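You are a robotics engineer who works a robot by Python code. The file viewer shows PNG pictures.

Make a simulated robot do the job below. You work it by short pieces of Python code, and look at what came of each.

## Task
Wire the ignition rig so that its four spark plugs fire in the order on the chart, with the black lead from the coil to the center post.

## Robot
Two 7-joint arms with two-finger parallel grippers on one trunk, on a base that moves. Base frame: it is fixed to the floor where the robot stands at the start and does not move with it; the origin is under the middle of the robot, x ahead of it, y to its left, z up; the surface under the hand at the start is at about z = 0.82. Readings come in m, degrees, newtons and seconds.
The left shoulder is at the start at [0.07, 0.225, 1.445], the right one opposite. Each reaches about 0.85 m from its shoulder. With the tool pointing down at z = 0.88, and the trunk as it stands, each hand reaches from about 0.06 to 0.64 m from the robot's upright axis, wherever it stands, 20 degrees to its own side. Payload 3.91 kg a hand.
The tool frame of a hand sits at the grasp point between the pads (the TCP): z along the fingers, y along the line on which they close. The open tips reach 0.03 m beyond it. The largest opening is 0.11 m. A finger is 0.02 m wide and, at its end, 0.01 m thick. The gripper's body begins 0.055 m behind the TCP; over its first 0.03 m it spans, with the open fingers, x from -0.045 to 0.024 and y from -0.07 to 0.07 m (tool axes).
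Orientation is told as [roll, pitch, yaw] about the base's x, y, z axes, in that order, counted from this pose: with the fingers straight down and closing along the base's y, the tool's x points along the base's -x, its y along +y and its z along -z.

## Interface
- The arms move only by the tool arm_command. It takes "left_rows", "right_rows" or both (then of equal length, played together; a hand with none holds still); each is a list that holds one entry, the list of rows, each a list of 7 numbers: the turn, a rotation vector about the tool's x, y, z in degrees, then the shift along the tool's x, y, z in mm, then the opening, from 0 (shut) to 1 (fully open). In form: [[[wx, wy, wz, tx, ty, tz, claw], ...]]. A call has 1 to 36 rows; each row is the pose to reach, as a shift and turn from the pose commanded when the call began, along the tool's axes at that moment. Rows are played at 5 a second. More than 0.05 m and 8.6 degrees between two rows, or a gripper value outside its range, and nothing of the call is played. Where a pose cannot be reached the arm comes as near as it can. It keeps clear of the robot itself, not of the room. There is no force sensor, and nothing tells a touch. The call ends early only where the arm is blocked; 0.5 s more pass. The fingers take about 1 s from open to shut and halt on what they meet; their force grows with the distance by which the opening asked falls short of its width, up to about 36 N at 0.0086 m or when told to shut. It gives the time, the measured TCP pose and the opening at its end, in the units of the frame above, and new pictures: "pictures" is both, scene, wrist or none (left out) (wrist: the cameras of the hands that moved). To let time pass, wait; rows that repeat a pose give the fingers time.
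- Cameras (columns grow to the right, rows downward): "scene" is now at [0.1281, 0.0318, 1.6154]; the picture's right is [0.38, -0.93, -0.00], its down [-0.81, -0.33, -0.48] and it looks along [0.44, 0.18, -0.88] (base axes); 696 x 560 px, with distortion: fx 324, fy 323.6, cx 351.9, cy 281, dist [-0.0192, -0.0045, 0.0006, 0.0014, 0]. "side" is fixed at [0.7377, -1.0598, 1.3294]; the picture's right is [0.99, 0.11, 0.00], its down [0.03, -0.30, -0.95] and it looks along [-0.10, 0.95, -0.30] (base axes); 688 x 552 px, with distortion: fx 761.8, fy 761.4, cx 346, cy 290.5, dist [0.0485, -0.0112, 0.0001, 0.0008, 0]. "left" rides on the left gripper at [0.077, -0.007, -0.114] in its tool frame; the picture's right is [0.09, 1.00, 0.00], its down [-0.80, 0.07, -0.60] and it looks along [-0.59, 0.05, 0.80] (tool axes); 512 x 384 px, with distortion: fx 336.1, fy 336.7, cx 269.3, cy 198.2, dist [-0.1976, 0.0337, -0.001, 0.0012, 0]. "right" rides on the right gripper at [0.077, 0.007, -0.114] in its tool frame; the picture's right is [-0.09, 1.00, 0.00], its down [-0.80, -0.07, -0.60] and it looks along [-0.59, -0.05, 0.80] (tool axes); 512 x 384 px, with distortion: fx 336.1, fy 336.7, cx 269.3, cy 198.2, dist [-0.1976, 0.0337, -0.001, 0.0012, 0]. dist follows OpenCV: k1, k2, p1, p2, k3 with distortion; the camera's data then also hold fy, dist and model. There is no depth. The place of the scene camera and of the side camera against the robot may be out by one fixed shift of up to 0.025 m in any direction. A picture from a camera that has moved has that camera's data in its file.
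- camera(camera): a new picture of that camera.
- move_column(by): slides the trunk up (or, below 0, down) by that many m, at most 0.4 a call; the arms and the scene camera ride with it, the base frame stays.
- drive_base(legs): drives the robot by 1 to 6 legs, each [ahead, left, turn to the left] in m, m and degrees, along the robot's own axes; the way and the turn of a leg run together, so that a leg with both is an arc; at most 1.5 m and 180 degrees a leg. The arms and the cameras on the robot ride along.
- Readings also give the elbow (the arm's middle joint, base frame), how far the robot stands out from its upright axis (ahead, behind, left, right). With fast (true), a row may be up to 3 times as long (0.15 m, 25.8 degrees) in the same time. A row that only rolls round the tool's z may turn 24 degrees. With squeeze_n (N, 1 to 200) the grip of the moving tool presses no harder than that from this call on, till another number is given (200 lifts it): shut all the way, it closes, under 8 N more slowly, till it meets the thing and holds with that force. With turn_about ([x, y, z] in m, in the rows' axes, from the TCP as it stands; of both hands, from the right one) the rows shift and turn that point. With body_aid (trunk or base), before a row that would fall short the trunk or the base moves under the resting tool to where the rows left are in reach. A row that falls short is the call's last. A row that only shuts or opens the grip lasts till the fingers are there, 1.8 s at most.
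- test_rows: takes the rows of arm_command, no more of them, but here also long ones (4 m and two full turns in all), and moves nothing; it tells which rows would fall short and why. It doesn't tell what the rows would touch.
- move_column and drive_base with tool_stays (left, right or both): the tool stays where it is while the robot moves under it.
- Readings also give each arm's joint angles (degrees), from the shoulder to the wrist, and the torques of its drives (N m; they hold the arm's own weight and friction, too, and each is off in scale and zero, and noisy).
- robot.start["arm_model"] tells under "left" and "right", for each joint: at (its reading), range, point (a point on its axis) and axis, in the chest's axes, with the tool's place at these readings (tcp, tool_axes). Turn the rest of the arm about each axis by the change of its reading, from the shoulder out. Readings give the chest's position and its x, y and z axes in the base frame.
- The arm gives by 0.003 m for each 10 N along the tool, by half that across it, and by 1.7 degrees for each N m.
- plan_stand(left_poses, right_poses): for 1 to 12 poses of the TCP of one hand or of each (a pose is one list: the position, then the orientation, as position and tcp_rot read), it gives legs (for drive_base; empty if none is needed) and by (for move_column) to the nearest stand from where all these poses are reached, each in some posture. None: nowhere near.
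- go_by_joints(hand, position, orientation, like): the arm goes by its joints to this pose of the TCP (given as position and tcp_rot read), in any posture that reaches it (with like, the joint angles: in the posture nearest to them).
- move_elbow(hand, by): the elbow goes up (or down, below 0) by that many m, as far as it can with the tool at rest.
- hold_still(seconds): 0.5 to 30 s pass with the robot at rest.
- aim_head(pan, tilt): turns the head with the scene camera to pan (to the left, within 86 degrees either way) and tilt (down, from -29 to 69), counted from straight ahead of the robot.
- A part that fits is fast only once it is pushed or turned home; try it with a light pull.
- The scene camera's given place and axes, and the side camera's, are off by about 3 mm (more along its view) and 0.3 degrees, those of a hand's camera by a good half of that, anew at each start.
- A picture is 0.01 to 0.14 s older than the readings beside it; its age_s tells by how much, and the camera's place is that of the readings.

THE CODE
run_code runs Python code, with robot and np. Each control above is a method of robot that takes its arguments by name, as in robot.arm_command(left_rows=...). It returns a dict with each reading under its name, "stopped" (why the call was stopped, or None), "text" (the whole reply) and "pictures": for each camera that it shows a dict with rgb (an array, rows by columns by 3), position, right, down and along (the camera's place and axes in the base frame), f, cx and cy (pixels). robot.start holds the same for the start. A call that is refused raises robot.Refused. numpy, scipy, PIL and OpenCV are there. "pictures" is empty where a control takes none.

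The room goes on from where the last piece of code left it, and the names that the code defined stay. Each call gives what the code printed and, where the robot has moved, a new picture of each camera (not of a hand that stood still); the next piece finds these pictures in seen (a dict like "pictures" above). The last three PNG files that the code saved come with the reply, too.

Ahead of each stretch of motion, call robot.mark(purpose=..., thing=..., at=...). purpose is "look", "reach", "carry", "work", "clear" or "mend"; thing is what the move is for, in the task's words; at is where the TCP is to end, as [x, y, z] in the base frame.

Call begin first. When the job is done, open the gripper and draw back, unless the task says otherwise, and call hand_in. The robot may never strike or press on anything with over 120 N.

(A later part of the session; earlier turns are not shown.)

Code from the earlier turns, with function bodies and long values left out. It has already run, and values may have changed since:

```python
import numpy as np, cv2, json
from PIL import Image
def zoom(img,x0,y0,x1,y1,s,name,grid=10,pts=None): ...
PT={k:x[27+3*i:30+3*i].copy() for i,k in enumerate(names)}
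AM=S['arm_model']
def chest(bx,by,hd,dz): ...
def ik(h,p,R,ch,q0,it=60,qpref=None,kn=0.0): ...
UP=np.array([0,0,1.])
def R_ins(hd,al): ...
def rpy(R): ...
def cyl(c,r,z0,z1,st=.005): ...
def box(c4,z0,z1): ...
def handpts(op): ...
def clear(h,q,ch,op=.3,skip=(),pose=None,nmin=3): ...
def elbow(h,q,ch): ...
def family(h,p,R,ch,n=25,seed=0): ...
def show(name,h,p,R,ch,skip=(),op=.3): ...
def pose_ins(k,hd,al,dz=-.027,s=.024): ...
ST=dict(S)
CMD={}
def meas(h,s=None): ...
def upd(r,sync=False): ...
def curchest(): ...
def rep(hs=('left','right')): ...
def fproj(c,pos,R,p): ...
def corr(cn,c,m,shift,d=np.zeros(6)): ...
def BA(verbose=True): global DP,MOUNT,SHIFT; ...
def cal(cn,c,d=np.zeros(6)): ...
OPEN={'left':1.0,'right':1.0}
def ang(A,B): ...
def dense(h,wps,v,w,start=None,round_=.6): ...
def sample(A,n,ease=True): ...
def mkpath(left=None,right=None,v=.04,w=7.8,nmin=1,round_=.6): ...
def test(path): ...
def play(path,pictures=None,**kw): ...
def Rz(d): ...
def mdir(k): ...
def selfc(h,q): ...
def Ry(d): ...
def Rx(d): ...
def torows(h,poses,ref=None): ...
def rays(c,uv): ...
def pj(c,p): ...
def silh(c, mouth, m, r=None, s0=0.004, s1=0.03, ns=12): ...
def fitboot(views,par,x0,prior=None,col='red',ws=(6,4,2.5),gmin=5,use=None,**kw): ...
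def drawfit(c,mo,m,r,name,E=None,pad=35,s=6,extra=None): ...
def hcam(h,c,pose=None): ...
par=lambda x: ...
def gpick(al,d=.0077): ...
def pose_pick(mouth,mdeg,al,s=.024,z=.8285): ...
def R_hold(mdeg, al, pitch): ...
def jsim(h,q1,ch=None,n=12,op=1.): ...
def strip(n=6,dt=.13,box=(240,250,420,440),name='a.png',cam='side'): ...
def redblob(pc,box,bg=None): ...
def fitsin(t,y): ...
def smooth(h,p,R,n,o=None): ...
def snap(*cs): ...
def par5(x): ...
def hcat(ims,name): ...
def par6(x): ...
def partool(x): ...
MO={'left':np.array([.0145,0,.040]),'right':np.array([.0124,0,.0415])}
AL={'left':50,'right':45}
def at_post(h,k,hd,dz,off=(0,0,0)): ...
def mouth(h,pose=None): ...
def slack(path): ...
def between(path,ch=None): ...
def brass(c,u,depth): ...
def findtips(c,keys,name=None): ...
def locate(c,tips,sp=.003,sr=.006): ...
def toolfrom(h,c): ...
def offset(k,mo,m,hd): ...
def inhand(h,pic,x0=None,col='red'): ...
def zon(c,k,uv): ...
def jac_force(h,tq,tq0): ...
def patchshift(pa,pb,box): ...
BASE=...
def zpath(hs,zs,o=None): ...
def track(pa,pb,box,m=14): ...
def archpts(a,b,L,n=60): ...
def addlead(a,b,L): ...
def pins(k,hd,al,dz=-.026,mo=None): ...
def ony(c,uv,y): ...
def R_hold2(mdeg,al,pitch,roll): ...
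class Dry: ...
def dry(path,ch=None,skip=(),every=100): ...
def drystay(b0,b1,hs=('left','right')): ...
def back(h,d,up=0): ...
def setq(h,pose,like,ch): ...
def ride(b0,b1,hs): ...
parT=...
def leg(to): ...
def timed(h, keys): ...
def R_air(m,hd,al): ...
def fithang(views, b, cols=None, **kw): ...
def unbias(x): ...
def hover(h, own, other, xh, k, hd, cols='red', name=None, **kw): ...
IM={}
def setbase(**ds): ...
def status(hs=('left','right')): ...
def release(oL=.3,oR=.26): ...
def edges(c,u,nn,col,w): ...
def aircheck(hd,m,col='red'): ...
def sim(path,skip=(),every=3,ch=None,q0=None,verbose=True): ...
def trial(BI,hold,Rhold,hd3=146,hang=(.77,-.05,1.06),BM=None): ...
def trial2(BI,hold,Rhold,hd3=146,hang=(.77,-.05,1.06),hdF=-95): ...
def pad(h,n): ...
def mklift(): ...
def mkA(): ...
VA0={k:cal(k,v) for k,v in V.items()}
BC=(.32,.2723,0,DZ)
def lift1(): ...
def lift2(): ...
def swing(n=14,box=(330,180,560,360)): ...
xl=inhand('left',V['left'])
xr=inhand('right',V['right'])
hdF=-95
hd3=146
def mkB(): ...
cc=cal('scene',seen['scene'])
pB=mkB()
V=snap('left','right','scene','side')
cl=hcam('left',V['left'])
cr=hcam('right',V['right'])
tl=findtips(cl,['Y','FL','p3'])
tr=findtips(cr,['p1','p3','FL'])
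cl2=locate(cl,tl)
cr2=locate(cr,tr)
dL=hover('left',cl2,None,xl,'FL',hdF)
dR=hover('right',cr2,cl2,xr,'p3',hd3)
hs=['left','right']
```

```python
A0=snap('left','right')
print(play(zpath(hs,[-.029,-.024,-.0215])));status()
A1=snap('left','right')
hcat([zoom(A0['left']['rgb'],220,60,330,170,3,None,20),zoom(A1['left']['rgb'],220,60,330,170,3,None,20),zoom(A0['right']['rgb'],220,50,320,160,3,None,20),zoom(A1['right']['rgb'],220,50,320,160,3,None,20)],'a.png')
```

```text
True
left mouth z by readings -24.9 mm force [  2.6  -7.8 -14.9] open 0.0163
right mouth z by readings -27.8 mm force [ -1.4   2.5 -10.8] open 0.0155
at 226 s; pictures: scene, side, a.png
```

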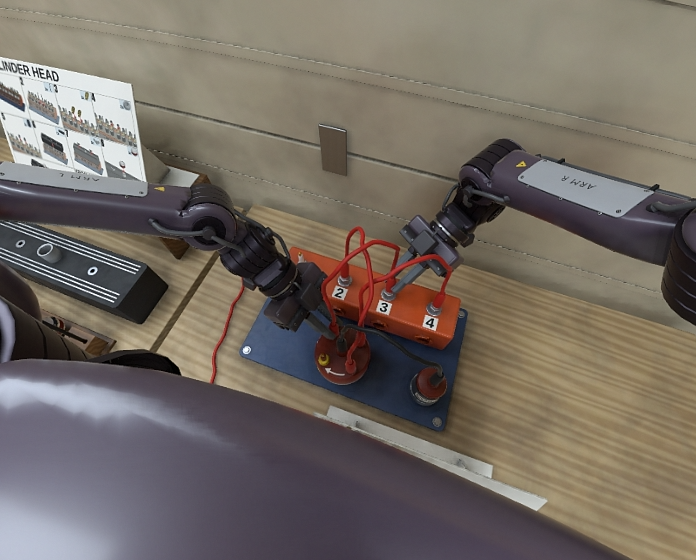

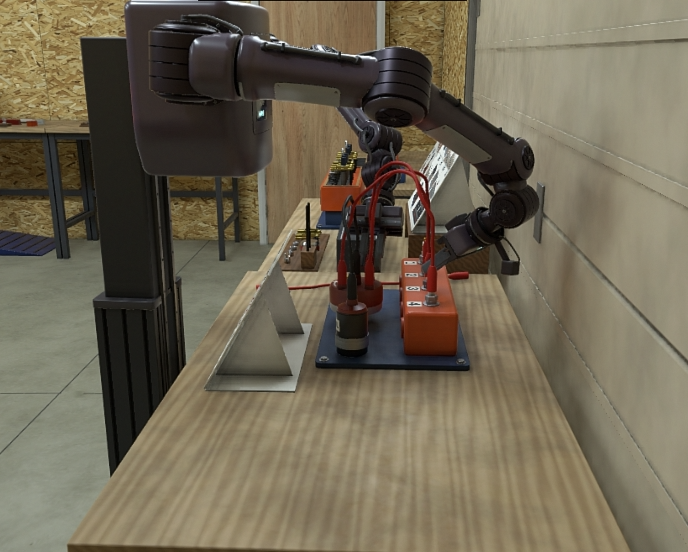

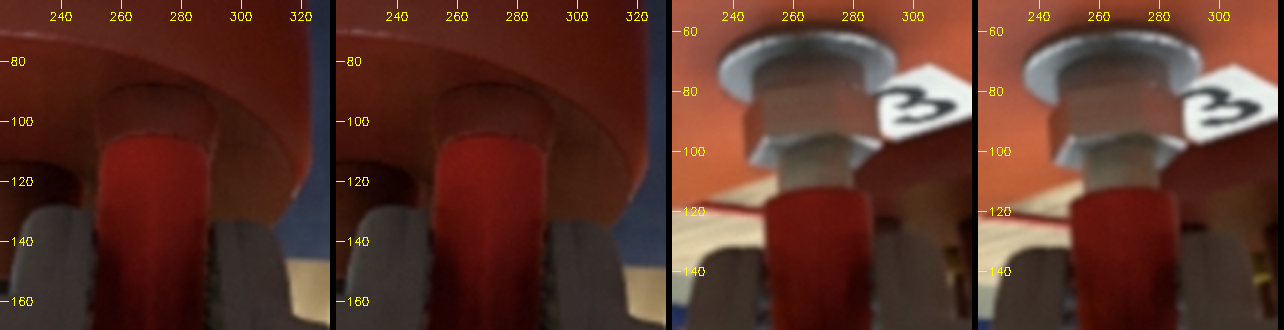

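```python
robot.mark(purpose='clear',thing='red lead to plug 3',at=[float(v) for v in back('left',.06)[0]])
p={'left':zpath(['left'],[-.025])['left']+zpath(['left'],[-.025],.25)['left'],'right':zpath(['right'],[-.0265])['right']+zpath(['right'],[-.0265],.3)['right']}
print(play(p));rep();addlead('FL','p3',.42)
# lead A from the earlier pictures
for nm,x0 in(('near',[.357,.574,201,.8285]),('far',[.845,.738,20,.8285])):
    ims=[]
    for cn in('scene','side'):
        try:
            x,D=fitboot([VA0[cn]],parT,x0,np.array([.01,.01,10,.0003]),ws=(5,3,2));ims.append(drawfit(VA0[cn],*parT(x),None,pad=20,s=8))
        except Exception as e:print(e)
    if nm=='far':
        c_=cal('scene',seen['scene']);x,D=fitboot([cc],parT,x0,np.array([.01,.01,10,.0003]),ws=(5,3,2));ims.append(drawfit(cc,*parT(x),None,pad=20,s=8))
    hcat(ims,nm+'.png')
```

```text
True
t 226.4 base [0.3183, 0.2644, 0.4] chest [0.3234, 0.2678, 1.3266]
left [0.6318, 0.4208, 0.955] [0.1, -40.0, -95.0] open 0.0275 q [83.3, 75.0, -119.7, 124.8, -35.4, 10.6, 36.8] elbow [0.4812, 0.7757, 1.3055] cmd-meas mm [ 1.2  0.6 -0.4]
right [0.7657, 0.3253, 0.9716] [-0.3, -50.2, 146.2] open 0.0336 q [85.8, 0.0, -121.3, 53.5, -56.1, 64.4, 6.3] elbow [0.6888, 0.0608, 1.2946] cmd-meas mm [ 1.5  2.5 -0.6]
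FL p3 top 1.1584398281899535
fit [  0.358    0.5757 196.9075   0.8285] n [31] med res px 0.2
fit [  0.3569   0.5792 201.4779   0.8285] n [8] med res px 0.15
fit [ 0.8426  0.7428 29.8619  0.8285] n [11] med res px 0.17
fit [ 0.8426  0.7382 16.9501  0.8285] n [31] med res px 0.09
fit [ 0.845   0.738  20.      0.8285] n [0] med res px 0.0
at 226 s; pictures: scene, right, left, side, near.png, far.png
```

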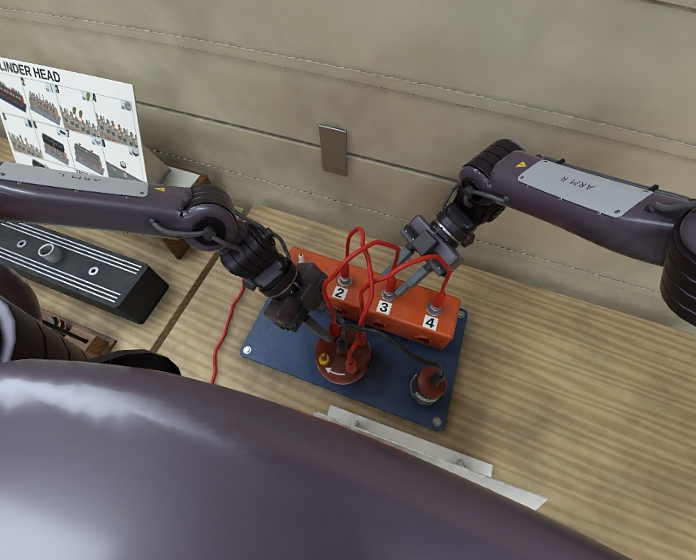

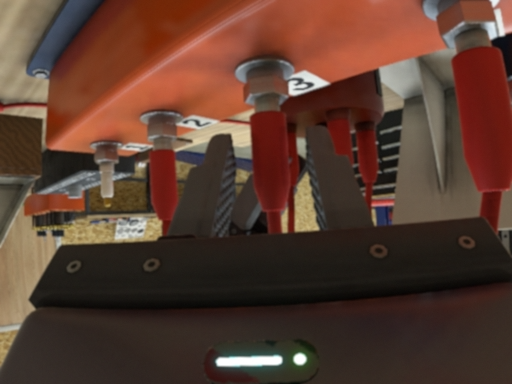

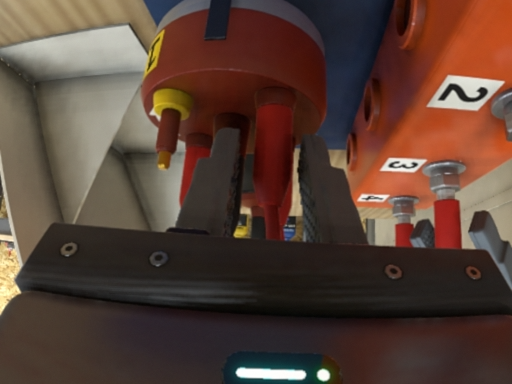

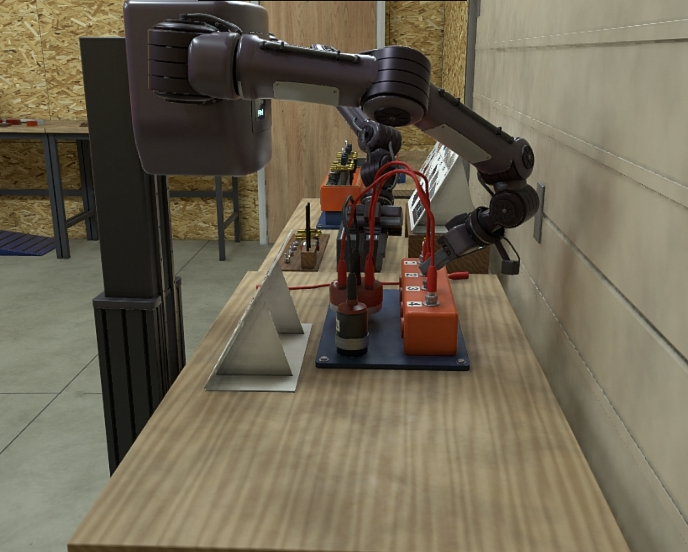

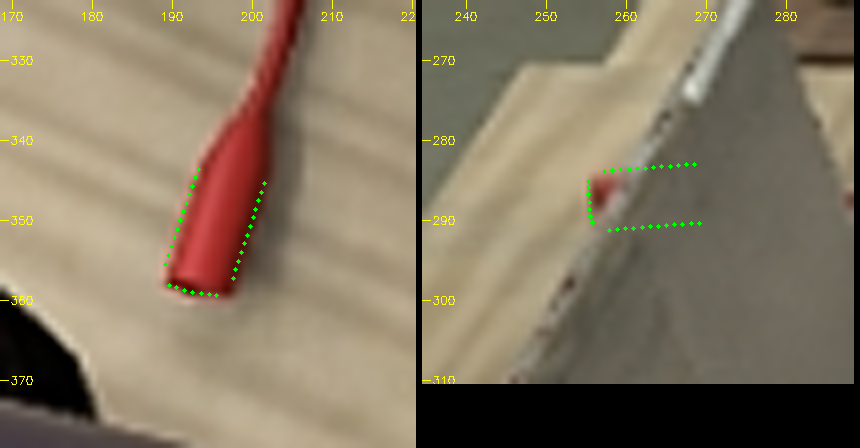

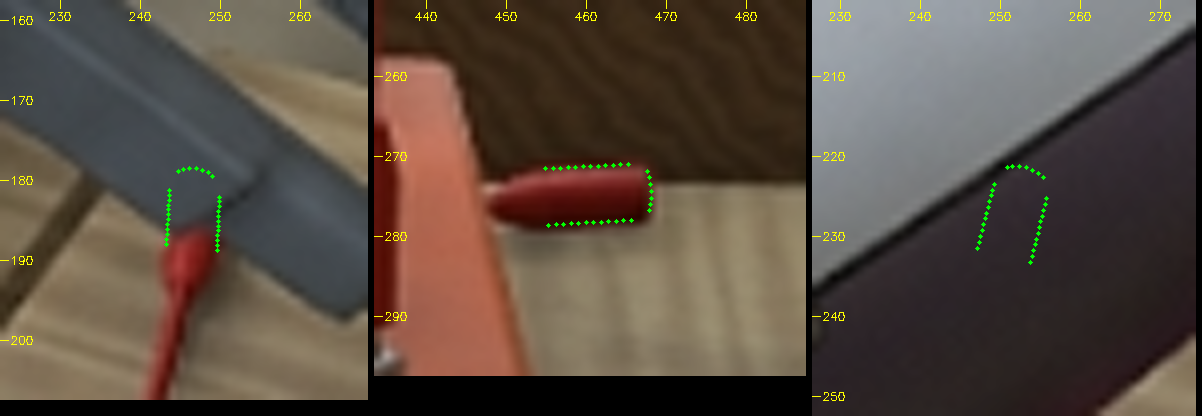

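```python
NEAR=(np.array([.358,.576]),197.);FAR=(np.array([.8426,.738]),17.)
def mo_of(al): a=np.radians(al);return gpick(al)+.024*np.array([np.cos(a),0,np.sin(a)])
def best(h,pose,ch,seeds,skip=(),op=.2):
    out=[]
    for q0 in seeds:
        q,e=ik(h,*pose,ch,q0,60)
        if e<1e-3:
            lo,hi=np.array(AM[h]['range']).T
            out.append((q,min((q-lo).min(),(hi-q).min()),selfc(h,q),clear(h,q,ch,op,skip,pose,2),elbow(h,q,ch)))
    return out
for B in[(.07,.53,-30,-.12),(.07,.53,0,-.12),(.07,.53,-15,-.12),(.13,.46,-15,-.12),(.13,.46,0,-.12)]:
    ch=chest(*B);print('=====',B)
    show('Rpick','right',*pose_pick(*NEAR,45),ch,('table',))
    show('RY','right',*pins('Y',-38,45),ch,('Y','cap'),.15)
    show('Lpick','left',*pose_pick(*FAR,45),ch,('table',))
    show('Lp1','left',*pins('p1',-90,45),ch,('p1',),.15)
```

```text
a:poster', 0.059), ('h:p2', 0.078)]
    [ 63.  66. -81.  74. -43.  30.  42.] [0.49 0.86 1.27] [('h:block', 0.036), ('h:p2', 0.078), ('a:poster', 0.078)]
    [  91.   65. -124.   77.  -20.   37.   59.] [0.5  0.85 1.32] [('h:block', 0.036), ('h:p2', 0.078), ('a:poster', 0.085)]
===== (0.07, 0.53, 0, -0.12)
Rpick right [0.3945 0.5872 0.8491] 0
RY right [0.5612 0.4155 0.9533] 6
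    [  24.   15.  -43.   97.  -74. -108.  149.] [0.27 0.24 1.06] [('h:C', 0.022), ('h:NR', 0.026), ('h:FL', 0.028)]
    [  28.   22.  -53.  101.  -50. -103.  135.] [0.28 0.21 1.08] [('h:C', 0.022), ('h:NR', 0.026), ('h:FL', 0.028)]
    [  34.   29.  -67.  104.  -13. -100.  111.] [0.3  0.18 1.1 ] [('h:C', 0.022), ('h:NR', 0.026), ('h:FL', 0.028)]
    [  37.   30.  -74.  104.    2. -100.  101.] [0.31 0.17 1.11] [('h:C', 0.022), ('h:NR', 0.026), ('h:FL', 0.028)]
    [  42.   30.  -83.  104.   22. -100.   88.] [0.32 0.17 1.13] [('h:C', 0.022), ('h:NR', 0.026), ('h:FL', 0.028)]
    [  96.   -2. -133.   95.  -80.  -28. -128.] [0.44 0.33 1.35] [('h:C', 0.022), ('h:NR', 0.026), ('h:FL', 0.028)]
Lpick left [0.8061 0.7268 0.8491] 8
    [  39.   -4.  -13.   34.   20.  -31. -165.] [0.34 0.73 1.11] [('h:block', 0.065), ('h:poster', 0.074), ('a:block', 0.078)]
    [ 41. -12.  11.  32.  25. -22. 170.] [0.35 0.69 1.12] [('h:block', 0.065), ('h:poster', 0.074), ('a:block', 0.078)]
    [  48.   12.  -61.   36.   -5.  -39. -105.] [0.37 0.8  1.14] [('h:block', 0.065), ('h:poster', 0.074), ('a:block', 0.078)]
    [  73.    1. -145.   32.  -26.  -12.  -16.] [0.42 0.75 1.22] [('h:block', 0.065), ('h:poster', 0.074), ('a:block', 0.078)]
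Lp1 left [0.7382 0.5474 0.9769] 7
    [ 56. -14.  41.  29. -33. -84. -69.] [0.39 0.69 1.17] [('h:block', 0.036), ('h:p2', 0.078), ('h:wNR', 0.09)]
    [  55.  -21.   42.   37.    5.  -88. -104.] [0.38 0.66 1.18] [('h:block', 0.036), ('h:p2', 0.078), ('h:wNR', 0.09)]
    [ 65.  -3.  29.   5. -48. -67. -53.] [0.42 0.75 1.22] [('h:block', 0.036), ('a:poster', 0.068), ('h:p2', 0.078)]
    [  70.  -15.   56.   14.   47.  -73. -145.] [0.42 0.69 1.24] [('h:block', 0.036), ('h:p2', 0.078), ('h:wNR', 0.09)]
    [  77.   -1. -110.   14.  -48.   56.   35.] [0.43 0.73 1.25] [('h:block', 0.036), ('h:p2', 0.078), ('h:wNR', 0.09)]
    [  83.    8. -129.   37.  -10.   54.   72.] [0.44 0.78 1.28] [('h:block', 0.036), ('h:p2', 0.078), ('h:wNR', 0.09)]
    [  85.    7. -141.   37.   11.   54.   90.] [0.44 0.78 1.28] [('h:block', 0.036), ('h:p2', 0.078), ('a:poster', 0.088)]
===== (0.07, 0.53, -15, -0.12)
Rpick right [0.3945 0.5872 0.8491] 0
RY right [0.5612 0.4155 0.9533] 5
    [ 40.   8. -67.  87. -53. -96. 137.] [0.27 0.22 1.1 ] [('h:C', 0.022), ('h:NR', 0.026), ('h:FL', 0.028)]
    [ 42.  13. -78.  92.  -8. -95. 103.] [0.26 0.19 1.11] [('h:C', 0.022), ('h:NR', 0.026), ('h:FL', 0.028)]
    [ 44.  13. -84.  92.  12. -95.  88.] [0.27 0.19 1.11] [('h:C', 0.022), ('h:NR', 0.026), ('h:FL', 0.028)]
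    [  49.    3. -100.   80.   82.  -99.   33.] [0.3  0.24 1.13] [('h:C', 0.022), ('h:NR', 0.026), ('h:FL', 0.028)]
    [  90.  -14. -125.   80.  -80.  -33. -145.] [0.38 0.3  1.31] [('h:C', 0.022), ('h:NR', 0.026), ('h:FL', 0.028)]
Lpick left [0.8061 0.7268 0.8491] 8
    [  22.    6.    1.   59.   20.  -39. -168.] [0.33 0.73 1.06] [('h:block', 0.065), ('h:poster', 0.074), ('a:block', 0.078)]
    [  22.   21.  -20.   60.   11.  -45. -138.] [0.34 0.79 1.07] [('h:block', 0.065), ('h:poster', 0.074), ('a:block', 0.078)]
    [  32.   35.  -47.   60.   -5.  -46. -102.] [0.38 0.84 1.12] [('h:block', 0.065), ('h:poster', 0.074), ('a:block', 0.078)]
    [ 78. -15. 137.  60.  -1.  -8.  65.] [0.45 0.59 1.25] [('h:block', 0.065), ('h:poster', 0.074), ('a:block', 0.078)]
Lp1 left [0.7382 0.5474 0.9769] 9
    [  47.  -17.   44.   61.   24. -100. -121.] [0.39 0.6  1.14] [('h:block', 0.036), ('h:p2', 0.078), ('h:wNR', 0.089)]
    [ 51.  -5.  61.  41. -75. -95. -36.] [0.43 0.66 1.15] [('h:block', 0.036), ('a:poster', 0.077), ('h:p2', 0.078)]
    [  57.  -10.   42.   42.   74.  -96. -167.] [0.44 0.62 1.18] [('h:block', 0.036), ('h:p2', 0.078), ('h:wNR', 0.09)]
    [ 62.  33. -58.  45. -69.  16.  18.] [0.46 0.81 1.21] [('h:block', 0.036), ('a:poster', 0.074), ('h:p2', 0.078)]
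    [  90.   37. -129.   63.  -11.   43.   69.] [0.48 0.83 1.31] [('h:block', 0.036), ('h:p2', 0.078), ('a:poster', 0.089)]
===== (0.13, 0.46, -15, -0.12)
Rpick right [0.3945 0.5872 0.8491] 0
RY right [0.5612 0.4155 0.9533] 4
    [  28.   -5.  -62.   85.  -73. -113.  153.] [0.3  0.23 1.07] [('h:C', 0.022), ('h:NR', 0.026), ('h:FL', 0.028)]
    [  35.    2.  -74.   91.  -42. -106.  133.] [0.31 0.18 1.08] [('h:C', 0.022), ('h:NR', 0.026), ('h:FL', 0.028)]
    [  41.    6.  -85.   94.   -9. -104.  111.] [0.33 0.16 1.1 ] [('h:C', 0.022), ('h:NR', 0.026), ('h:FL', 0.028)]
    [  44.    6.  -92.   94.    9. -104.   99.] [0.34 0.16 1.11] [('h:C', 0.022), ('h:NR', 0.026), ('h:FL', 0.028)]
Lpick left [0.8061 0.7268 0.8491] 10
    [   7.    8.   10.   76.   13.  -42. -169.] [0.32 0.69 1.03] [('h:block', 0.065), ('h:poster', 0.074), ('a:block', 0.078)]
    [   5.   18.   -0.   77.    9.  -44. -152.] [0.33 0.74 1.04] [('h:block', 0.065), ('h:poster', 0.074), ('a:block', 0.078)]
    [ 24. -19.  48.  76.  16. -33. 142.] [0.36 0.54 1.07] [('h:block', 0.065), ('h:poster', 0.074), ('a:block', 0.077)]
    [ 24.  52. -51.  77.  -8. -45. -88.] [0.41 0.85 1.15] [('h:block', 0.065), ('h:poster', 0.074), ('a:block', 0.078)]
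    [ 77. -18. 132.  77.   2. -23.  69.] [0.51 0.51 1.25] [('h:block', 0.065), ('h:poster', 0.074), ('a:block', 0.078)]
Lp1 left [0.7382 0.5474 0.9769] 8
    [  35.  -16.   40.   80.   29. -113. -129.] [0.41 0.54 1.1 ] [('h:block', 0.036), ('h:p2', 0.078), ('h:wNR', 0.09)]
    [ 39.  41. -26.  66. -81.   1.  15.] [0.46 0.8  1.16] [('h:block', 0.036), ('a:poster', 0.061), ('h:p2', 0.078)]
    [ 61.  56. -73.  75. -55.  26.  33.] [0.48 0.85 1.24] [('h:block', 0.036), ('a:poster', 0.076), ('h:p2', 0.078)]
    [  83.   57. -111.   79.  -32.   35.   49.] [0.49 0.85 1.3 ] [('h:block', 0.036), ('h:p2', 0.078), ('a:poster', 0.085)]
===== (0.13, 0.46, 0, -0.12)
Rpick right [0.3945 0.5872 0.8491] 0
RY right [0.5612 0.4155 0.9533] 4
    [  25.   15.  -61.  102.  -44. -113.  136.] [0.34 0.18 1.06] [('h:C', 0.022), ('h:NR', 0.026), ('h:FL', 0.028)]
    [  32.   19.  -72.  104.  -22. -110.  124.] [0.36 0.15 1.08] [('h:C', 0.022), ('h:NR', 0.026), ('h:FL', 0.028)]
    [  41.   21.  -87.  105.    8. -110.  107.] [0.39 0.14 1.11] [('h:C', 0.022), ('h:NR', 0.026), ('h:FL', 0.028)]
    [  99.  -21. -135.   95.  -82.  -15. -113.] [0.48 0.35 1.36] [('h:C', 0.022), ('h:NR', 0.026), ('h:FL', 0.028)]
Lpick left [0.8061 0.7268 0.8491] 8
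    [  21.    4.   -8.   61.   15.  -39. -168.] [0.33 0.7  1.05] [('h:block', 0.065), ('h:poster', 0.074), ('a:block', 0.078)]
    [  24.   16.  -27.   62.    7.  -43. -142.] [0.34 0.76 1.07] [('h:block', 0.065), ('h:poster', 0.074), ('a:block', 0.078)]
    [  34.   29.  -52.   62.   -4.  -43. -110.] [0.36 0.81 1.11] [('h:block', 0.065), ('h:poster', 0.074), ('a:block', 0.078)]
    [ 81. -21. 145.  62.  -2. -12.  52.] [0.48 0.59 1.27] [('h:block', 0.065), ('h:poster', 0.074), ('a:block', 0.079)]
Lp1 left [0.7382 0.5474 0.9769] 7
    [  45.  -20.   27.   57.   52. -105. -147.] [0.41 0.59 1.14] [('h:block', 0.036), ('h:p2', 0.078), ('h:wNR', 0.09)]
    [  48.  -18.   25.   50.   67. -106. -160.] [0.43 0.6  1.15] [('h:block', 0.036), ('h:p2', 0.078), ('h:wNR', 0.09)]
    [  51.  -18.   64.   46.  -74. -106.  -45.] [0.43 0.61 1.15] [('h:block', 0.036), ('h:p2', 0.078), ('h:wNR', 0.09)]
    [ 59.  19. -42.  40. -82.  -1.   5.] [0.46 0.77 1.19] [('h:block', 0.036), ('a:poster', 0.059), ('h:p2', 0.078)]
    [ 63.  24. -61.  46. -74.  15.  13.] [0.46 0.79 1.21] [('h:block', 0.036), ('a:poster', 0.075), ('h:p2', 0.078)]
    [ 74.  29. -90.  56. -54.  33.  31.] [0.46 0.81 1.25] [('h:block', 0.036), ('h:p2', 0.078), ('h:wNR', 0.09)]
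    [  92.   27. -132.   65.   -9.   45.   68.] [0.48 0.81 1.32] [('h:block', 0.036), ('h:p2', 0.078), ('h:wNR', 0.09)]
at 226 s; pictures: none, as the robot has not moved
```

```python
ALA=45;pA_,RA=pose_pick(*FAR,ALA,z=.829)
def mkD():
    pr,Rr=CMD['right']
    return mkpath(left=[back('left',.06),(np.array([.675,.58,1.04]),R_hold(65,ALA,62),.32),(np.array([.77,.70,.97]),R_hold(28,ALA,15),.38),(pA_+UP*.045,RA,.38)],
                  right=[(pr+[.008,-.004,.05],Rr,.3),(pr+[.012,-.012,.14],Rr,.3),(np.array([.785,.28,1.22]),R_ins(144,40),.3),(np.array([.77,.03,1.25]),R_ins(110,50),.5)],v=.034,w=7.5)
def mkE(hd):
    hp=at_post('left','p1',hd,.02);md=hd+180;p0,R0=CMD['left']
    return mkpath(left=[(p0+[-.004,-.002,.035],R_hold(17,ALA,4)),(np.array([.785,.675,.98]),R_hold(17+(md-17)*.45,ALA,45)),(hp[0]+[.008,.03,.04],R_hold(md-4,ALA,86)),hp],v=.025,w=6.5)
for hd in(-110,-130):
  print('==== hd',hd)
  with Dry():
    p=mkD();dry(p,skip=('FL','p3','wFL','cap'),every=3 if hd==-110 else 100)
    dry(mkpath(left=[(pA_,RA,.3)]),None,('table',))
    AL['left']=ALA;MO['left']=mo_of(ALA);OPEN['left']=.15
    p=mkE(hd);dry(p,None,('table',),every=4)
    dry(mkpath(left=[at_post('left','p1',hd,-.028)]),None,('p1',))
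    for al,xy in((40,(.45,.575)),):
        p2,R2=pose_pick(xy,183,al)
        dry(mkpath(left=[back('left',.05),(np.array([.66,.62,1.08]),R_hold(120,al,55),.35),(p2+[.01,.01,.12],R_hold(175,al,10),.38),(p2+UP*.045,R2,.38),(p2,R2,.3)]),None,('table','p1'),every=5)
        AL['left']=al;MO['left']=mo_of(al);OPEN['left']=.15
        hy=at_post('left','Y',-60,.02)
        dry(mkpath(left=[(p2+UP*.04,R2),(np.array([.53,.52,.99]),R_hold(150,al,55)),(hy[0]+[-.01,.02,.035],hy[1]),hy,at_post('left','Y',-60,-.028)]),None,('table','Y','cap'),every=5)
print(AL,MO)
```

```text
==== hd -110
   l 3 [0.65  0.503 1.015] [  96.   83. -114.  123.  -60.   19.   27.] e0.000 [0.44 0.79 1.32] [('h:p1', 0.068), ('h:block', 0.073)]
   l 6 [0.68  0.584 1.035] [ 103.   80. -111.  116.  -78.   13.    9.] e0.000 [0.46 0.78 1.34] [('h:p1', 0.061), ('h:block', 0.091)]
   l 9 [0.715 0.63  1.011] [ 102.   79. -114.  115.  -74.   -5.   -6.] e0.000 [0.46 0.78 1.33] [('h:p1', 0.072), ('h:block', 0.074)]
   l 12 [0.751 0.675 0.984] [  99.   82. -118.  114.  -60.  -24.  -27.] e0.000 [0.44 0.79 1.33] [('h:block', 0.081), ('h:p1', 0.091)]
   l 15 [0.789 0.714 0.931] [  89.   83. -127.  107.  -20.  -33.  -60.] e0.000 [0.44 0.79 1.31] [('h:block', 0.074), ('h:table', 0.081)]
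   l 17 [0.806 0.727 0.895] [  82.   78. -133.   99.    2.  -31.  -70.] e0.000 [0.46 0.78 1.3 ] [('h:table', 0.046), ('h:block', 0.072)]
left worst ('h:C', 0.017, 0) ('a:wNR', 0.095, 0) self 0.079 err (0.0, 17)
   r 3 [0.777 0.319 1.07 ] [  97.    3. -119.   59.  -62.   70.    8.] e0.000 [0.69 0.05 1.35] [('h:wFR', 0.032), ('a:wall', 0.038)]
   r 6 [0.782 0.3   1.16 ] [ 107.    7. -117.   65.  -68.   76.    8.] e0.000 [0.68 0.02 1.41] [('h:wFR', 0.031), ('a:wall', 0.035)]
   r 9 [0.783 0.251 1.223] [ 115.   16. -115.   72.  -74.   77.    8.] e0.000 [ 0.66 -0.03  1.44] [('a:wall', 0.046), ('h:wFR', 0.071)]
   r 12 [0.778 0.16  1.234] [ 116.   37. -108.   85.  -79.   65.   15.] e0.000 [ 0.62 -0.12  1.43] [('a:wall', 0.084), ('h:wall', 0.108)]
   r 15 [0.772 0.068 1.245] [ 124.   52. -113.   91.  -82.   61.   18.] e0.000 [ 0.56 -0.18  1.43] [('a:wall', 0.124), ('h:wall', 0.138)]
   r 17 [0.77 0.03 1.25] [ 131.   57. -121.   92.  -82.   60.   18.] e0.000 [ 0.53 -0.2   1.44] [('a:wall', 0.141), ('h:wall', 0.149)]
right worst ('h:wFR', 0.017, 0) ('a:wall', 0.035, 6) self 0.117 err (0.0, 17)
   l 1 [0.806 0.727 0.85 ] [  75.   70. -135.   91.    9.  -30.  -66.] e0.000 [0.5  0.77 1.28] [('h:block', 0.065), ('h:poster', 0.074)]
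left worst ('h:block', 0.065, 1) ('a:block', 0.079, 1) self 0.087 err (0.0, 1)
   l 4 [0.796 0.706 0.921] [  91.   76. -124.  100.  -38.  -23.  -46.] e0.000 [0.47 0.78 1.32] [('h:block', 0.071), ('h:poster', 0.091)]
   l 8 [0.786 0.679 0.972] [  98.   67. -117.   92.  -67.   -1.  -27.] e0.000 [0.52 0.76 1.34] [('h:block', 0.083), ('h:wall', 0.093)]
   l 12 [0.771 0.631 1.017] [  98.   63. -112.   85.  -79.   23.  -18.] e0.000 [0.54 0.75 1.34] [('h:p1', 0.08), ('h:block', 0.082)]
   l 16 [0.754 0.578 1.056] [  97.   63. -109.   83.  -81.   44.   -7.] e0.000 [0.54 0.75 1.34] [('h:p1', 0.067), ('a:wall', 0.104)]
   l 19 [0.745 0.546 1.023] [  89.   65. -106.   87.  -71.   45.    3.] e0.000 [0.53 0.76 1.32] [('h:p1', 0.027), ('h:p2', 0.078)]
left worst ('h:p1', 0.027, 19) ('a:block', 0.084, 0) self 0.086 err (0.0, 19)
   l 1 [0.745 0.546 0.975] [  83.   62. -108.   83.  -65.   45.    1.] e0.000 [0.54 0.75 1.3 ] [('h:block', 0.034), ('h:p2', 0.072)]
left worst ('h:block', 0.034, 1) ('a:poster', 0.114, 1) self 0.123 err (0.0, 1)
   l 5 [0.707 0.6   1.046] [  93.   86. -101.  108.  -70.   25.   30.] e0.000 [0.43 0.79 1.32] [('h:poster', 0.097), ('h:block', 0.102)]
   l 10 [0.638 0.616 1.065] [ 90.  97. -90. 131. -82.   5.  71.] e0.000 [0.37 0.79 1.33] [('h:block', 0.132), ('a:poster', 0.185)]
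   l 15 [0.55  0.598 1.007] [-33. 106.  11. 135. -76.   5. 116.] e0.000 [0.45 0.78 1.39] [('h:wFL', 0.147), ('h:block', 0.147)]
   l 20 [0.487 0.578 0.898] [-64. 145.   1. 124. -31.  22. 152.] e0.026 [0.62 0.66 1.42] [('h:cap', 0.106), ('h:block', 0.106)]
   l 22 [0.486 0.577 0.85 ] [-64. 145.  -3. 123. -26.  21. 151.] e0.070 [0.61 0.66 1.42] [('h:block', 0.083), ('h:cap', 0.096)]
left worst ('h:block', 0.042, 0) ('a:poster', 0.093, 2) self 0.086 err (0.07, 22)
   l 5 [0.508 0.548 0.941] [-52. 143.  -3. 141. -25.  -6. 141.] e0.000 [0.59 0.67 1.46] [('h:FL', 0.122), ('h:wFL', 0.124)]
   l 10 [0.534 0.507 0.997] [-47.  35.  31. 142. -82. -31.  62.] e0.051 [0.22 0.67 1.15] [('h:chart', 0.103), ('h:FL', 0.111)]
   l 15 [0.558 0.44  1.022] [-47.  16.  35. 142. -82.  -8.  25.] e0.023 [0.19 0.59 1.12] [('h:wFL', 0.046), ('h:wC', 0.051)]
   l 18 [0.567 0.422 0.949] [-46.   8.  26. 134. -78. -18.   9.] e0.000 [0.19 0.54 1.11] [('h:C', 0.019), ('h:FL', 0.022)]
left worst ('h:C', 0.019, 18) ('a:wFL', 0.119, 3) self 0.076 err (0.059, 0)
==== hd -130
   l 17 [0.806 0.727 0.895] [  82.   78. -133.   99.    2.  -31.  -70.] e0.000 [0.46 0.78 1.3 ] [('h:table', 0.046), ('h:block', 0.072)]
left worst ('h:C', 0.017, 0) ('a:wNR', 0.095, 0) self 0.079 err (0.0, 17)
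   r 17 [0.77 0.03 1.25] [ 131.   57. -121.   92.  -82.   60.   18.] e0.000 [ 0.53 -0.2   1.44] [('a:wall', 0.141), ('h:wall', 0.149)]
right worst ('h:wFR', 0.017, 0) ('a:wall', 0.035, 6) self 0.117 err (0.0, 17)
   l 1 [0.806 0.727 0.85 ] [  75.   70. -135.   91.    9.  -30.  -66.] e0.000 [0.5  0.77 1.28] [('h:block', 0.065), ('h:poster', 0.074)]
left worst ('h:block', 0.065, 1) ('a:block', 0.079, 1) self 0.087 err (0.0, 1)
   l 4 [0.795 0.705 0.923] [  92.   76. -124.  100.  -39.  -21.  -49.] e0.000 [0.47 0.78 1.32] [('h:block', 0.073), ('h:poster', 0.091)]
   l 8 [0.785 0.675 0.977] [  99.   66. -118.   91.  -69.    3.  -34.] e0.000 [0.52 0.76 1.34] [('h:block', 0.084), ('h:wall', 0.085)]
   l 12 [0.771 0.619 1.025] [ 103.   55. -120.   80.  -82.   31.  -30.] e0.000 [0.57 0.73 1.36] [('h:p1', 0.072), ('h:wall', 0.073)]
   l 16 [0.756 0.56  1.046] [ 105.   46. -131.   75.  -80.   58.  -25.] e0.000 [0.6  0.7  1.37] [('h:p1', 0.051), ('a:wall', 0.062)]
   l 18 [0.751 0.543 1.023] [ 100.   47. -128.   76.  -76.   58.  -19.] e0.000 [0.6  0.7  1.35] [('h:p1', 0.026), ('a:wall', 0.069)]
left worst ('h:p1', 0.026, 18) ('a:wall', 0.06, 15) self 0.087 err (0.0, 18)
   l 1 [0.751 0.543 0.975] [  93.   45. -128.   71.  -71.   57.  -19.] e0.000 [0.61 0.69 1.33] [('h:block', 0.034), ('a:wall', 0.068)]
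left worst ('h:block', 0.034, 1) ('a:wall', 0.068, 0) self 0.122 err (0.0, 1)
   l 5 [0.728 0.59  1.038] [ 103.   72. -117.   95.  -73.   36.   13.] e0.000 [0.49 0.77 1.34] [('h:block', 0.093), ('h:poster', 0.107)]
   l 10 [0.671 0.615 1.073] [ 112.   96. -110.  123.  -80.   11.   52.] e0.000 [0.38 0.79 1.32] [('h:poster', 0.131), ('h:block', 0.136)]
   l 15 [0.587 0.605 1.032] [  3.  96. -14. 135. -82.   3.  97.] e0.000 [0.4  0.79 1.35] [('h:block', 0.125), ('a:wNR', 0.178)]
   l 20 [0.5   0.587 0.967] [-56. 117.  18. 131. -67.   9. 138.] e0.000 [0.51 0.76 1.39] [('a:wNR', 0.131), ('h:Y', 0.132)]
   l 24 [0.486 0.577 0.85 ] [-64. 145.  -3. 123. -26.  21. 151.] e0.070 [0.61 0.66 1.42] [('h:block', 0.083), ('h:cap', 0.096)]
left worst ('h:block', 0.043, 0) ('a:wall', 0.053, 1) self 0.086 err (0.07, 24)
   l 5 [0.508 0.548 0.941] [-52. 143.  -3. 141. -25.  -6. 141.] e0.000 [0.59 0.67 1.46] [('h:FL', 0.122), ('h:wFL', 0.124)]
   l 10 [0.534 0.507 0.997] [-47.  35.  31. 142. -82. -31.  62.] e0.051 [0.22 0.67 1.15] [('h:chart', 0.103), ('h:FL', 0.111)]
   l 15 [0.558 0.44  1.022] [-47.  16.  35. 142. -82.  -8.  25.] e0.023 [0.19 0.59 1.12] [('h:wFL', 0.046), ('h:wC', 0.051)]
   l 18 [0.567 0.422 0.949] [-46.   8.  26. 134. -78. -18.   9.] e0.000 [0.19 0.54 1.11] [('h:C', 0.019), ('h:FL', 0.022)]
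left worst ('h:C', 0.019, 18) ('a:wFL', 0.119, 3) self 0.076 err (0.059, 0)
{'left': 50, 'right': 40} {'left': array([0.0143, 0.    , 0.04  ]), 'right': array([0.0128, 0.    , 0.0405])}
at 226 s; pictures: none, as the robot has not moved
```

```python
def show2(name,h,p,R,ch,skip=(),op=.3):
    f=family(h,p,R,ch,n=40);print(name,h,np.round(p,3),len(f))
    for q in f: 
        if elbow(h,q,ch)[2]>ch[0][2]-.22: print('   ',np.round(q),np.round(elbow(h,q,ch),2),round(selfc(h,q),3),clear(h,q,ch,op,skip,nmin=1))
for B in[BC,(.2,.3,0,-.12),(.2,.3,-20,-.12)]:
    ch=chest(*B);print('=====',B)
    for xy,md in(((.45,.575),183),((.52,.66),145)):
        show2('pick2 %d'%md,'left',*pose_pick(xy,md,40),ch,('table',))
    show2('Y','left',*pins('Y',-70,40),ch,('Y','cap'),.15)
```

```text
===== (0.32, 0.2723, 0, -0.12)
pick2 183 left [0.486 0.577 0.85 ] 2
    [ 49.  63. -97. 104. -82.  -1. 133.] [0.5  0.76 1.23] 0.093 [('a:block', 0.061)]
    [  85.  -19.  144.  110.   44.   18. -170.] [0.68 0.41 1.28] 0.088 [('a:wNR', 0.047)]
pick2 145 left [0.549 0.64  0.85 ] 1
    [  80.   46. -136.  100.  -77.   -2.  111.] [0.6  0.7  1.27] 0.095 [('a:block', 0.037)]
Y left [0.57  0.423 0.951] 8
    [-48.  34.  17. 133. -64.  -8.  15.] [0.22 0.67 1.15] 0.097 [('h:C', 0.017)]
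    [  76.   92. -137.  136.   -6.    2.   33.] [0.39 0.8  1.31] 0.104 [('h:C', 0.017)]
    [  43.   91. -105.  136.   -4.    2.   34.] [0.4  0.8  1.31] 0.104 [('h:C', 0.017)]
    [ 16.  91. -78. 136.  -4.   2.  34.] [0.4  0.8  1.32] 0.104 [('h:C', 0.017)]
    [ -4.  92. -59. 136.  -3.   2.  34.] [0.4  0.8  1.32] 0.104 [('h:C', 0.017)]
    [168.  88. 129. 136.  -3.   2.  34.] [0.4  0.8  1.32] 0.104 [('h:C', 0.017)]
    [-64. 112.  -9. 136.  19.   1.  41.] [0.5  0.78 1.36] 0.103 [('h:C', 0.017)]
===== (0.2, 0.3, 0, -0.12)
pick2 183 left [0.486 0.577 0.85 ] 2
    [  68.   45. -111.   84.  -82.   15.  130.] [0.48 0.72 1.24] 0.084 [('a:block', 0.061)]
    [  84.  -21.  138.   90.   58.   31. -152.] [0.55 0.43 1.28] 0.077 [('a:block', 0.061)]
pick2 145 left [0.549 0.64  0.85 ] 1
    [  81.   29. -134.   75.  -80.   13.  101.] [0.54 0.66 1.27] 0.087 [('a:block', 0.037)]
Y left [0.57  0.423 0.951] 6
    [-11.  51. -14. 120. -52.  -7.  33.] [0.25 0.76 1.13] 0.098 [('h:C', 0.017)]
    [ 15.  71. -52. 122. -28.  -0.  43.] [0.31 0.8  1.22] 0.103 [('h:C', 0.017)]
    [ 29.  74. -69. 122. -23.   1.  46.] [0.33 0.81 1.24] 0.103 [('h:C', 0.017)]
    [  60.   74. -103.  122.  -14.    2.   50.] [0.35 0.81 1.27] 0.104 [('h:C', 0.017)]
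    [  82.   71. -129.  122.   -6.    3.   54.] [0.38 0.8  1.3 ] 0.104 [('h:C', 0.017)]
===== (0.2, 0.3, -20, -0.12)
pick2 183 left [0.486 0.577 0.85 ] 3
    [  63.  -14.  115.   96.   82.    6. -152.] [0.57 0.35 1.19] 0.094 [('a:wNR', 0.008)]
    [ 26.  73. -68.  96. -82.   6. 130.] [0.49 0.73 1.23] 0.089 [('a:block', 0.061)]
    [ 42.  74. -88.  97. -77.  10. 131.] [0.51 0.73 1.25] 0.092 [('a:block', 0.061)]
pick2 145 left [0.549 0.64  0.85 ] 4
    [  47.  -21.   88.   90.   82.   -0. -170.] [0.51 0.33 1.13] 0.103 [('a:wNR', 0.005)]
    [ 79. -11. 131.  97.  41.  24. 170.] [0.6  0.35 1.26] 0.083 [('a:wNR', 0.015)]
    [  76.   61. -130.   91.  -77.    3.  105.] [0.57 0.68 1.28] 0.093 [('a:block', 0.037)]
    [ 87.  -3. 143.  99.  25.  28. 161.] [0.62 0.38 1.29] 0.079 [('a:wNR', 0.034)]
Y left [0.57  0.423 0.951] 7
    [-46.  26.  30. 127. -64.  -6.  21.] [0.22 0.68 1.13] 0.098 [('h:C', 0.017)]
    [  90.  107. -144.  131.   -8.    5.   41.] [0.37 0.79 1.31] 0.105 [('h:C', 0.017)]
    [  63.  101. -122.  131.    2.    5.   44.] [0.41 0.78 1.33] 0.105 [('h:C', 0.017)]
    [  40.   99. -102.  131.    6.    5.   46.] [0.43 0.78 1.35] 0.105 [('h:C', 0.017)]
    [  3. 100. -69. 130.  13.   5.  49.] [0.45 0.77 1.36] 0.105 [('h:C', 0.017)]
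    [142.  72. 145. 130.  26.   3.  54.] [0.5  0.74 1.38] 0.104 [('h:C', 0.017)]
at 226 s; pictures: none, as the robot has not moved
```

```python
def second(xy,md,al,hdY=-55,every=100):
    p2,R2=pose_pick(xy,md,al)
    dry(mkpath(left=[back('left',.05),(np.array([.69,.59,1.06]),R_hold(100,al,al+15),.35),(p2+[.05,.01,.13],R_hold(md-15,al,18),.38),(p2+UP*.045,R2,.38),(p2,R2,.3)]),None,('table','p1'),every=every)
    AL['left']=al;MO['left']=mo_of(al);OPEN['left']=.15
    hy=at_post('left','Y',hdY,.02)
    dry(mkpath(left=[(p2+UP*.04,R_hold(md,al,6)),(np.array([.52,.51,.97]),R_hold(md-20,al,42)),(hy[0]+[-.012,.022,.035],R_hold(hdY+184,al,84)),hy,at_post('left','Y',hdY,-.028)]),None,('table','Y','cap'),every=every)
for xy,md,al in(((.45,.575),183,28),((.45,.575),183,22),((.48,.60),168,25),((.42,.56),192,25)):
  print('====',xy,md,al)
  with Dry():
    ST['left_joint angles']=[83,62,-108,83,-65,45,1];AL['left']=ALA;MO['left']=mo_of(ALA);CMD['left']=at_post('left','p1',-110,-.027);OPEN['left']=.3
    second(xy,md,al,every=3 if al==28 else 100)
```

```text
==== (0.45, 0.575) 183 28
   l 3 [0.733 0.583 1.029] [  92.   75. -105.   96.  -71.   33.   14.] e0.000 [0.48 0.78 1.32] [('h:block', 0.084), ('a:poster', 0.109)]
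   l 6 [0.697 0.589 1.054] [  96.   86. -101.  117.  -75.   13.   40.] e0.000 [0.43 0.79 1.33] [('h:block', 0.11), ('h:poster', 0.124)]
   l 9 [0.649 0.589 1.04 ] [  96.   90. -101.  129.  -79.    3.   66.] e0.000 [0.41 0.79 1.32] [('h:block', 0.099), ('h:wNR', 0.145)]
   l 12 [0.598 0.588 1.015] [  93.   91. -105.  136.  -81.   -5.   92.] e0.000 [0.4  0.79 1.32] [('h:block', 0.099), ('h:wFL', 0.14)]
   l 15 [0.547 0.587 0.99 ] [ 56.  91. -76. 140. -82. -10. 119.] e0.000 [0.4  0.79 1.32] [('h:block', 0.139), ('h:wFL', 0.14)]
   l 18 [0.497 0.58  0.927] [ 54.  82. -90. 130. -80. -11. 134.] e0.000 [0.44 0.79 1.29] [('h:Y', 0.119), ('h:cap', 0.123)]
   l 21 [0.479 0.577 0.852] [ 47.  72. -96. 115. -73. -11. 133.] e0.000 [0.47 0.77 1.25] [('h:cap', 0.103), ('a:block', 0.106)]
left worst ('h:block', 0.044, 0) ('a:poster', 0.1, 2) self 0.089 err (0.001, 16)
   l 3 [0.497 0.548 0.925] [ 51.  87. -93. 140. -66. -27. 131.] e0.000 [0.41 0.79 1.3 ] [('h:chart', 0.125), ('h:C', 0.129)]
   l 6 [0.519 0.511 0.968] [-46.  34.  20. 142. -82. -49.  82.] e0.042 [0.22 0.66 1.14] [('h:chart', 0.091), ('h:wFL', 0.117)]
   l 9 [0.534 0.482 0.994] [-49.  -1.  38. 142. -82. -31.  32.] e0.049 [0.17 0.5  1.12] [('h:chart', 0.084), ('h:C', 0.089)]
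   l 12 [0.548 0.453 1.017] [-51.  -1.  41. 142. -82.  -9.  17.] e0.029 [0.16 0.5  1.13] [('h:wFL', 0.064), ('h:C', 0.065)]
   l 15 [0.564 0.422 0.956] [-48.  -2.  31. 129. -79.  -6.  -1.] e0.000 [0.18 0.49 1.11] [('h:C', 0.021), ('h:FL', 0.027)]
   l 16 [0.564 0.422 0.942] [-47.  -2.  30. 127. -79.  -7.  -3.] e0.000 [0.18 0.49 1.11] [('h:C', 0.02), ('h:FL', 0.027)]
left worst ('h:C', 0.02, 16) ('a:block', 0.12, 0) self 0.061 err (0.051, 8)
==== (0.45, 0.575) 183 22
   l 21 [0.476 0.576 0.852] [  87.   69. -145.  121.  -53.  -11.  138.] e0.000 [0.51 0.77 1.3 ] [('h:cap', 0.108), ('h:Y', 0.117)]
left worst ('h:block', 0.043, 0) ('a:poster', 0.1, 2) self 0.091 err (0.002, 15)
   l 16 [0.564 0.422 0.939] [-57.  75. -18. 127.  13.  18.  24.] e0.000 [0.32 0.78 1.26] [('h:C', 0.02), ('h:FL', 0.027)]
left worst ('h:C', 0.02, 16) ('a:table', 0.135, 16) self 0.087 err (0.062, 7)
==== (0.48, 0.6) 168 25
   l 19 [0.507 0.594 0.852] [  71.   67. -121.  114.  -69.  -12.  124.] e0.000 [0.51 0.76 1.27] [('h:block', 0.095), ('a:block', 0.096)]
left worst ('h:block', 0.044, 0) ('a:block', 0.096, 19) self 0.089 err (0.0, 19)
   l 15 [0.564 0.422 0.941] [ 106.  145. -145.  138.  -46.   17.   18.] e0.084 [0.16 0.67 1.25] [('h:C', 0.02), ('h:FL', 0.027)]
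left worst ('h:C', 0.02, 15) ('a:block', 0.112, 0) self 0.087 err (0.084, 15)
==== (0.42, 0.56) 192 25
   l 22 [0.447 0.566 0.852] [  85.   72. -145.  122.  -52.  -10.  144.] e0.000 [0.49 0.77 1.3 ] [('h:cap', 0.116), ('h:Y', 0.124)]
left worst ('h:block', 0.044, 0) ('a:poster', 0.1, 2) self 0.089 err (0.015, 16)
   l 17 [0.564 0.422 0.941] [-59.  77. -17. 129.  14.  13.  26.] e0.000 [0.33 0.78 1.27] [('h:C', 0.02), ('h:FL', 0.027)]
left worst ('h:C', 0.02, 17) ('a:chart', 0.141, 6) self 0.088 err (0.067, 7)
at 226 s; pictures: none, as the robot has not moved
```

```python
import io,contextlib
def mkD():
    pr,Rr=CMD['right']
    return mkpath(left=[back('left',.06),(np.array([.675,.58,1.04]),R_hold(65,ALA,60),.32),(np.array([.765,.695,.985]),R_hold(25,ALA,15),.38)],
                  right=[(pr+[.008,-.004,.05],Rr,.3),(pr+[.012,-.012,.14],Rr,.3),(np.array([.785,.28,1.22]),R_ins(144,40),.3),(np.array([.80,.0,1.24]),R_ins(110,60),.5)],v=.034,w=7.5)
def track_(h,ps,ch,q,S):
    lo,hi=np.array(AM[h]['range']).T;em=0;mg=np.full(7,999.);sc=9;jump=0
    for p,R,o in ps:
        q2,e=ik(h,p,R,ch,q,30);jump=max(jump,np.abs(q2-q).max());q=q2;em=max(em,e);mg=np.minimum(mg,np.minimum(q-lo,hi-q));sc=min(sc,selfc(h,q))
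    S.append('e%.3f j%d J%d:%d sc%.2f'%(em,jump,mg.argmin()+1,mg.min(),sc));CMD[h]=ps[-1][:2];OPEN[h]=ps[-1][2];return q
def whole(B,xy,md,al,hd1=-110,hdY=-55):
    S=[]
    with Dry():
        p=mkD();q=track_('left',p['left'],curchest(),np.array(ST['left_joint angles']),[])
        for t in np.linspace(0,1,12):q,e=ik('left',*CMD['left'],chest(*(np.array(BC)+(np.array(B)-BC)*t)),q)
        ch=chest(*B)
        q=track_('left',mkpath(left=[(pA_+UP*.045,RA,.38),(pA_,RA,.3)],v=.025)['left'],ch,q,S)
        AL['left']=ALA;MO['left']=mo_of(ALA)
        q=track_('left',mkE(hd1)['left']+[(*at_post('left','p1',hd1,-.028),.3)],ch,q,S)
        p2,R2=pose_pick(xy,md,al)
        q=track_('left',mkpath(left=[back('left',.05),(np.array([.69,.59,1.06]),R_hold(100,al,al+15),.35),(p2+[.05,.01,.13],R_hold(md-15,al,18),.38),(p2+UP*.045,R2,.38),(p2,R2,.3)])['left'],ch,q,S);q2=q
        AL['left']=al;MO['left']=mo_of(al);hy=at_post('left','Y',hdY,.02)
        q=track_('left',mkpath(left=[(p2+UP*.04,R_hold(md,al,6)),(np.array([.52,.51,.97]),R_hold(md-20,al,42)),(hy[0]+[-.012,.022,.035],R_hold(hdY+184,al,84)),hy,at_post('left','Y',hdY,-.028)])['left'],ch,q,S)
    print(B,al,' | '.join(S),np.round(q2),np.round(q))
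for B in[(.19,.33,0,-.12),(.15,.33,0,-.12),(.15,.25,0,-.12),(.12,.40,0,-.12),(.15,.4,-20,-.12),(.12,.33,-20,-.12),(.15,.33,20,-.12),(.19,.33,0,0),(.15,.25,0,-.2)]:
    for al in(25,35):whole(B,(.45,.575),183,al)
```

```text
(0.19, 0.33, 0, -0.12) 25 e0.000 j8 J3:19 sc0.08 | e0.000 j9 J5:2 sc0.08 | e0.000 j16 J5:2 sc0.09 | e0.001 j17 J4:2 sc0.09 [  69.   51. -109.  101.  -73.    0.  142.] [  39.   69. -100.  120.   16.   -1.   45.]
(0.19, 0.33, 0, -0.12) 35 e0.000 j8 J3:19 sc0.08 | e0.000 j9 J5:2 sc0.08 | e0.000 j16 J5:2 sc0.09 | e0.000 j13 J4:2 sc0.09 [  75.   42. -119.   91.  -73.   15.  139.] [  68.   67. -124.  125.   11.  -13.   56.]
(0.15, 0.33, 0, -0.12) 25 e0.000 j8 J3:21 sc0.09 | e0.003 j18 J3:2 sc0.09 | e0.000 j23 J5:2 sc0.09 | e0.000 j13 J4:7 sc0.09 [  70.   47. -108.   93.  -75.    4.  138.] [  57.   64. -115.  115.   19.   -1.   54.]
(0.15, 0.33, 0, -0.12) 35 e0.000 j8 J3:21 sc0.09 | e0.003 j18 J3:2 sc0.09 | e0.000 j23 J5:2 sc0.08 | e0.000 j11 J4:8 sc0.09 [  75.   37. -119.   81.  -75.   20.  135.] [  70.   64. -122.  119.    7.  -10.   61.]
(0.15, 0.25, 0, -0.12) 25 e0.000 j7 J3:23 sc0.09 | e0.057 j23 J3:2 sc0.10 | e0.004 j16 J3:2 sc0.09 | e0.000 j12 J3:9 sc0.10 [  82.   52. -126.   91.  -67.   11.  131.] [  77.   71. -138.  112.   24.   10.   58.]
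(0.15, 0.25, 0, -0.12) 35 e0.000 j7 J3:23 sc0.09 | e0.057 j23 J3:2 sc0.10 | e0.004 j16 J3:2 sc0.08 | e0.000 j11 J5:10 sc0.09 [  79.   43. -126.   78.  -74.   22.  125.] [  81.   74. -132.  118.    7.    2.   59.]
(0.12, 0.4, 0, -0.12) 25 e0.000 j7 J3:22 sc0.08 | e0.013 j27 J3:2 sc0.09 | e0.000 j19 J5:2 sc0.09 | e0.000 j14 J5:8 sc0.09 [  70.   34. -107.   85.  -76.    6.  144.] [  61.   50. -115.  110.   19.  -10.   59.]
(0.12, 0.4, 0, -0.12) 35 e0.000 j7 J3:22 sc0.08 | e0.013 j27 J3:2 sc0.09 | e0.000 j20 J5:2 sc0.08 | e0.000 j11 J5:7 sc0.09 [  74.   25. -116.   73.  -77.   23.  139.] [  71.   49. -119.  113.    6.  -18.   69.]
(0.15, 0.4, -20, -0.12) 25 e0.000 j10 J3:15 sc0.07 | e0.000 j9 J5:2 sc0.08 | e0.000 j10 J5:2 sc0.09 | e0.007 j81 J2:2 sc0.04 [  62.   66. -105.  108.  -66.   -0.  151.] [-28. -21.  32. 119. -70. -24.  -5.]
(0.15, 0.4, -20, -0.12) 35 e0.000 j10 J3:15 sc0.07 | e0.000 j9 J5:2 sc0.08 | e0.000 j10 J5:2 sc0.09 | e0.006 j107 J4:2 sc0.06 [  74.   59. -121.   99.  -64.   16.  150.] [-31. -11.  23. 125. -62. -34.   5.]
(0.12, 0.33, -20, -0.12) 25 e0.000 j9 J3:15 sc0.09 | e0.000 j11 J5:2 sc0.09 | e0.000 j20 J5:2 sc0.09 | e0.001 j34 J3:2 sc0.09 [  62.   73. -104.  101.  -68.    4.  138.] [  73.   80. -145.  118.   39.    0.   57.]
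(0.12, 0.33, -20, -0.12) 35 e0.000 j9 J3:15 sc0.09 | e0.000 j11 J5:2 sc0.09 | e0.000 j21 J5:2 sc0.09 | e0.000 j20 J3:2 sc0.09 [  86.   60. -138.   93.  -60.   24.  141.] [  84.   87. -145.  125.   19.   -7.   59.]
(0.15, 0.33, 20, -0.12) 25 e0.000 j7 J3:24 sc0.09 | e0.082 j25 J3:2 sc0.08 | e0.034 j34 J3:2 sc0.08 | e0.000 j10 J3:15 sc0.09 [  84.   10. -130.   76.  -65.   23.  138.] [  77.   33. -132.  102.   20.    0.   68.]
(0.15, 0.33, 20, -0.12) 35 e0.000 j7 J3:24 sc0.09 | e0.082 j25 J3:2 sc0.08 | e0.034 j27 J3:2 sc0.07 | e0.000 j11 J3:10 sc0.07 [  82.   -1. -139.   61.  -68.   41.  132.] [  84.   31. -132.  106.    8.   -6.   75.]
(0.19, 0.33, 0, 0) 25 e0.000 j7 J3:17 sc0.08 | e0.000 j21 J4:10 sc0.09 | e0.173 j22 J4:2 sc0.09 | e0.154 j100 J4:2 sc0.08 [ 45.   5. -93.   4. -81.   5.  92.] [ 20.  54. -86.  96.  17.  10.  39.]
(0.19, 0.33, 0, 0) 35 e0.000 j7 J3:17 sc0.08 | e0.000 j21 J4:10 sc0.09 | e0.146 j22 J4:2 sc0.06 | e0.169 j104 J4:2 sc0.08 [  44.    2. -110.    4.  -82.   22.   96.] [ 26.  56. -88. 103.   8.  -3.  41.]
(0.15, 0.25, 0, -0.2) 25 e0.000 j8 J3:26 sc0.09 | e0.073 j37 J3:2 sc0.09 | e0.026 j15 J3:2 sc0.09 | e0.000 j17 J3:2 sc0.09 [ 101.   56. -136.  103.  -70.   17.  135.] [  99.   84. -145.  125.    8.    9.   58.]
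(0.15, 0.25, 0, -0.2) 35 e0.000 j8 J3:26 sc0.09 | e0.073 j37 J3:2 sc0.09 | e0.026 j15 J3:2 sc0.08 | e0.000 j14 J3:2 sc0.08 [  99.   46. -139.   93.  -73.   30.  131.] [ 108.   85. -145.  129.   -8.    2.   64.]
at 226 s; pictures: none, as the robot has not moved
```

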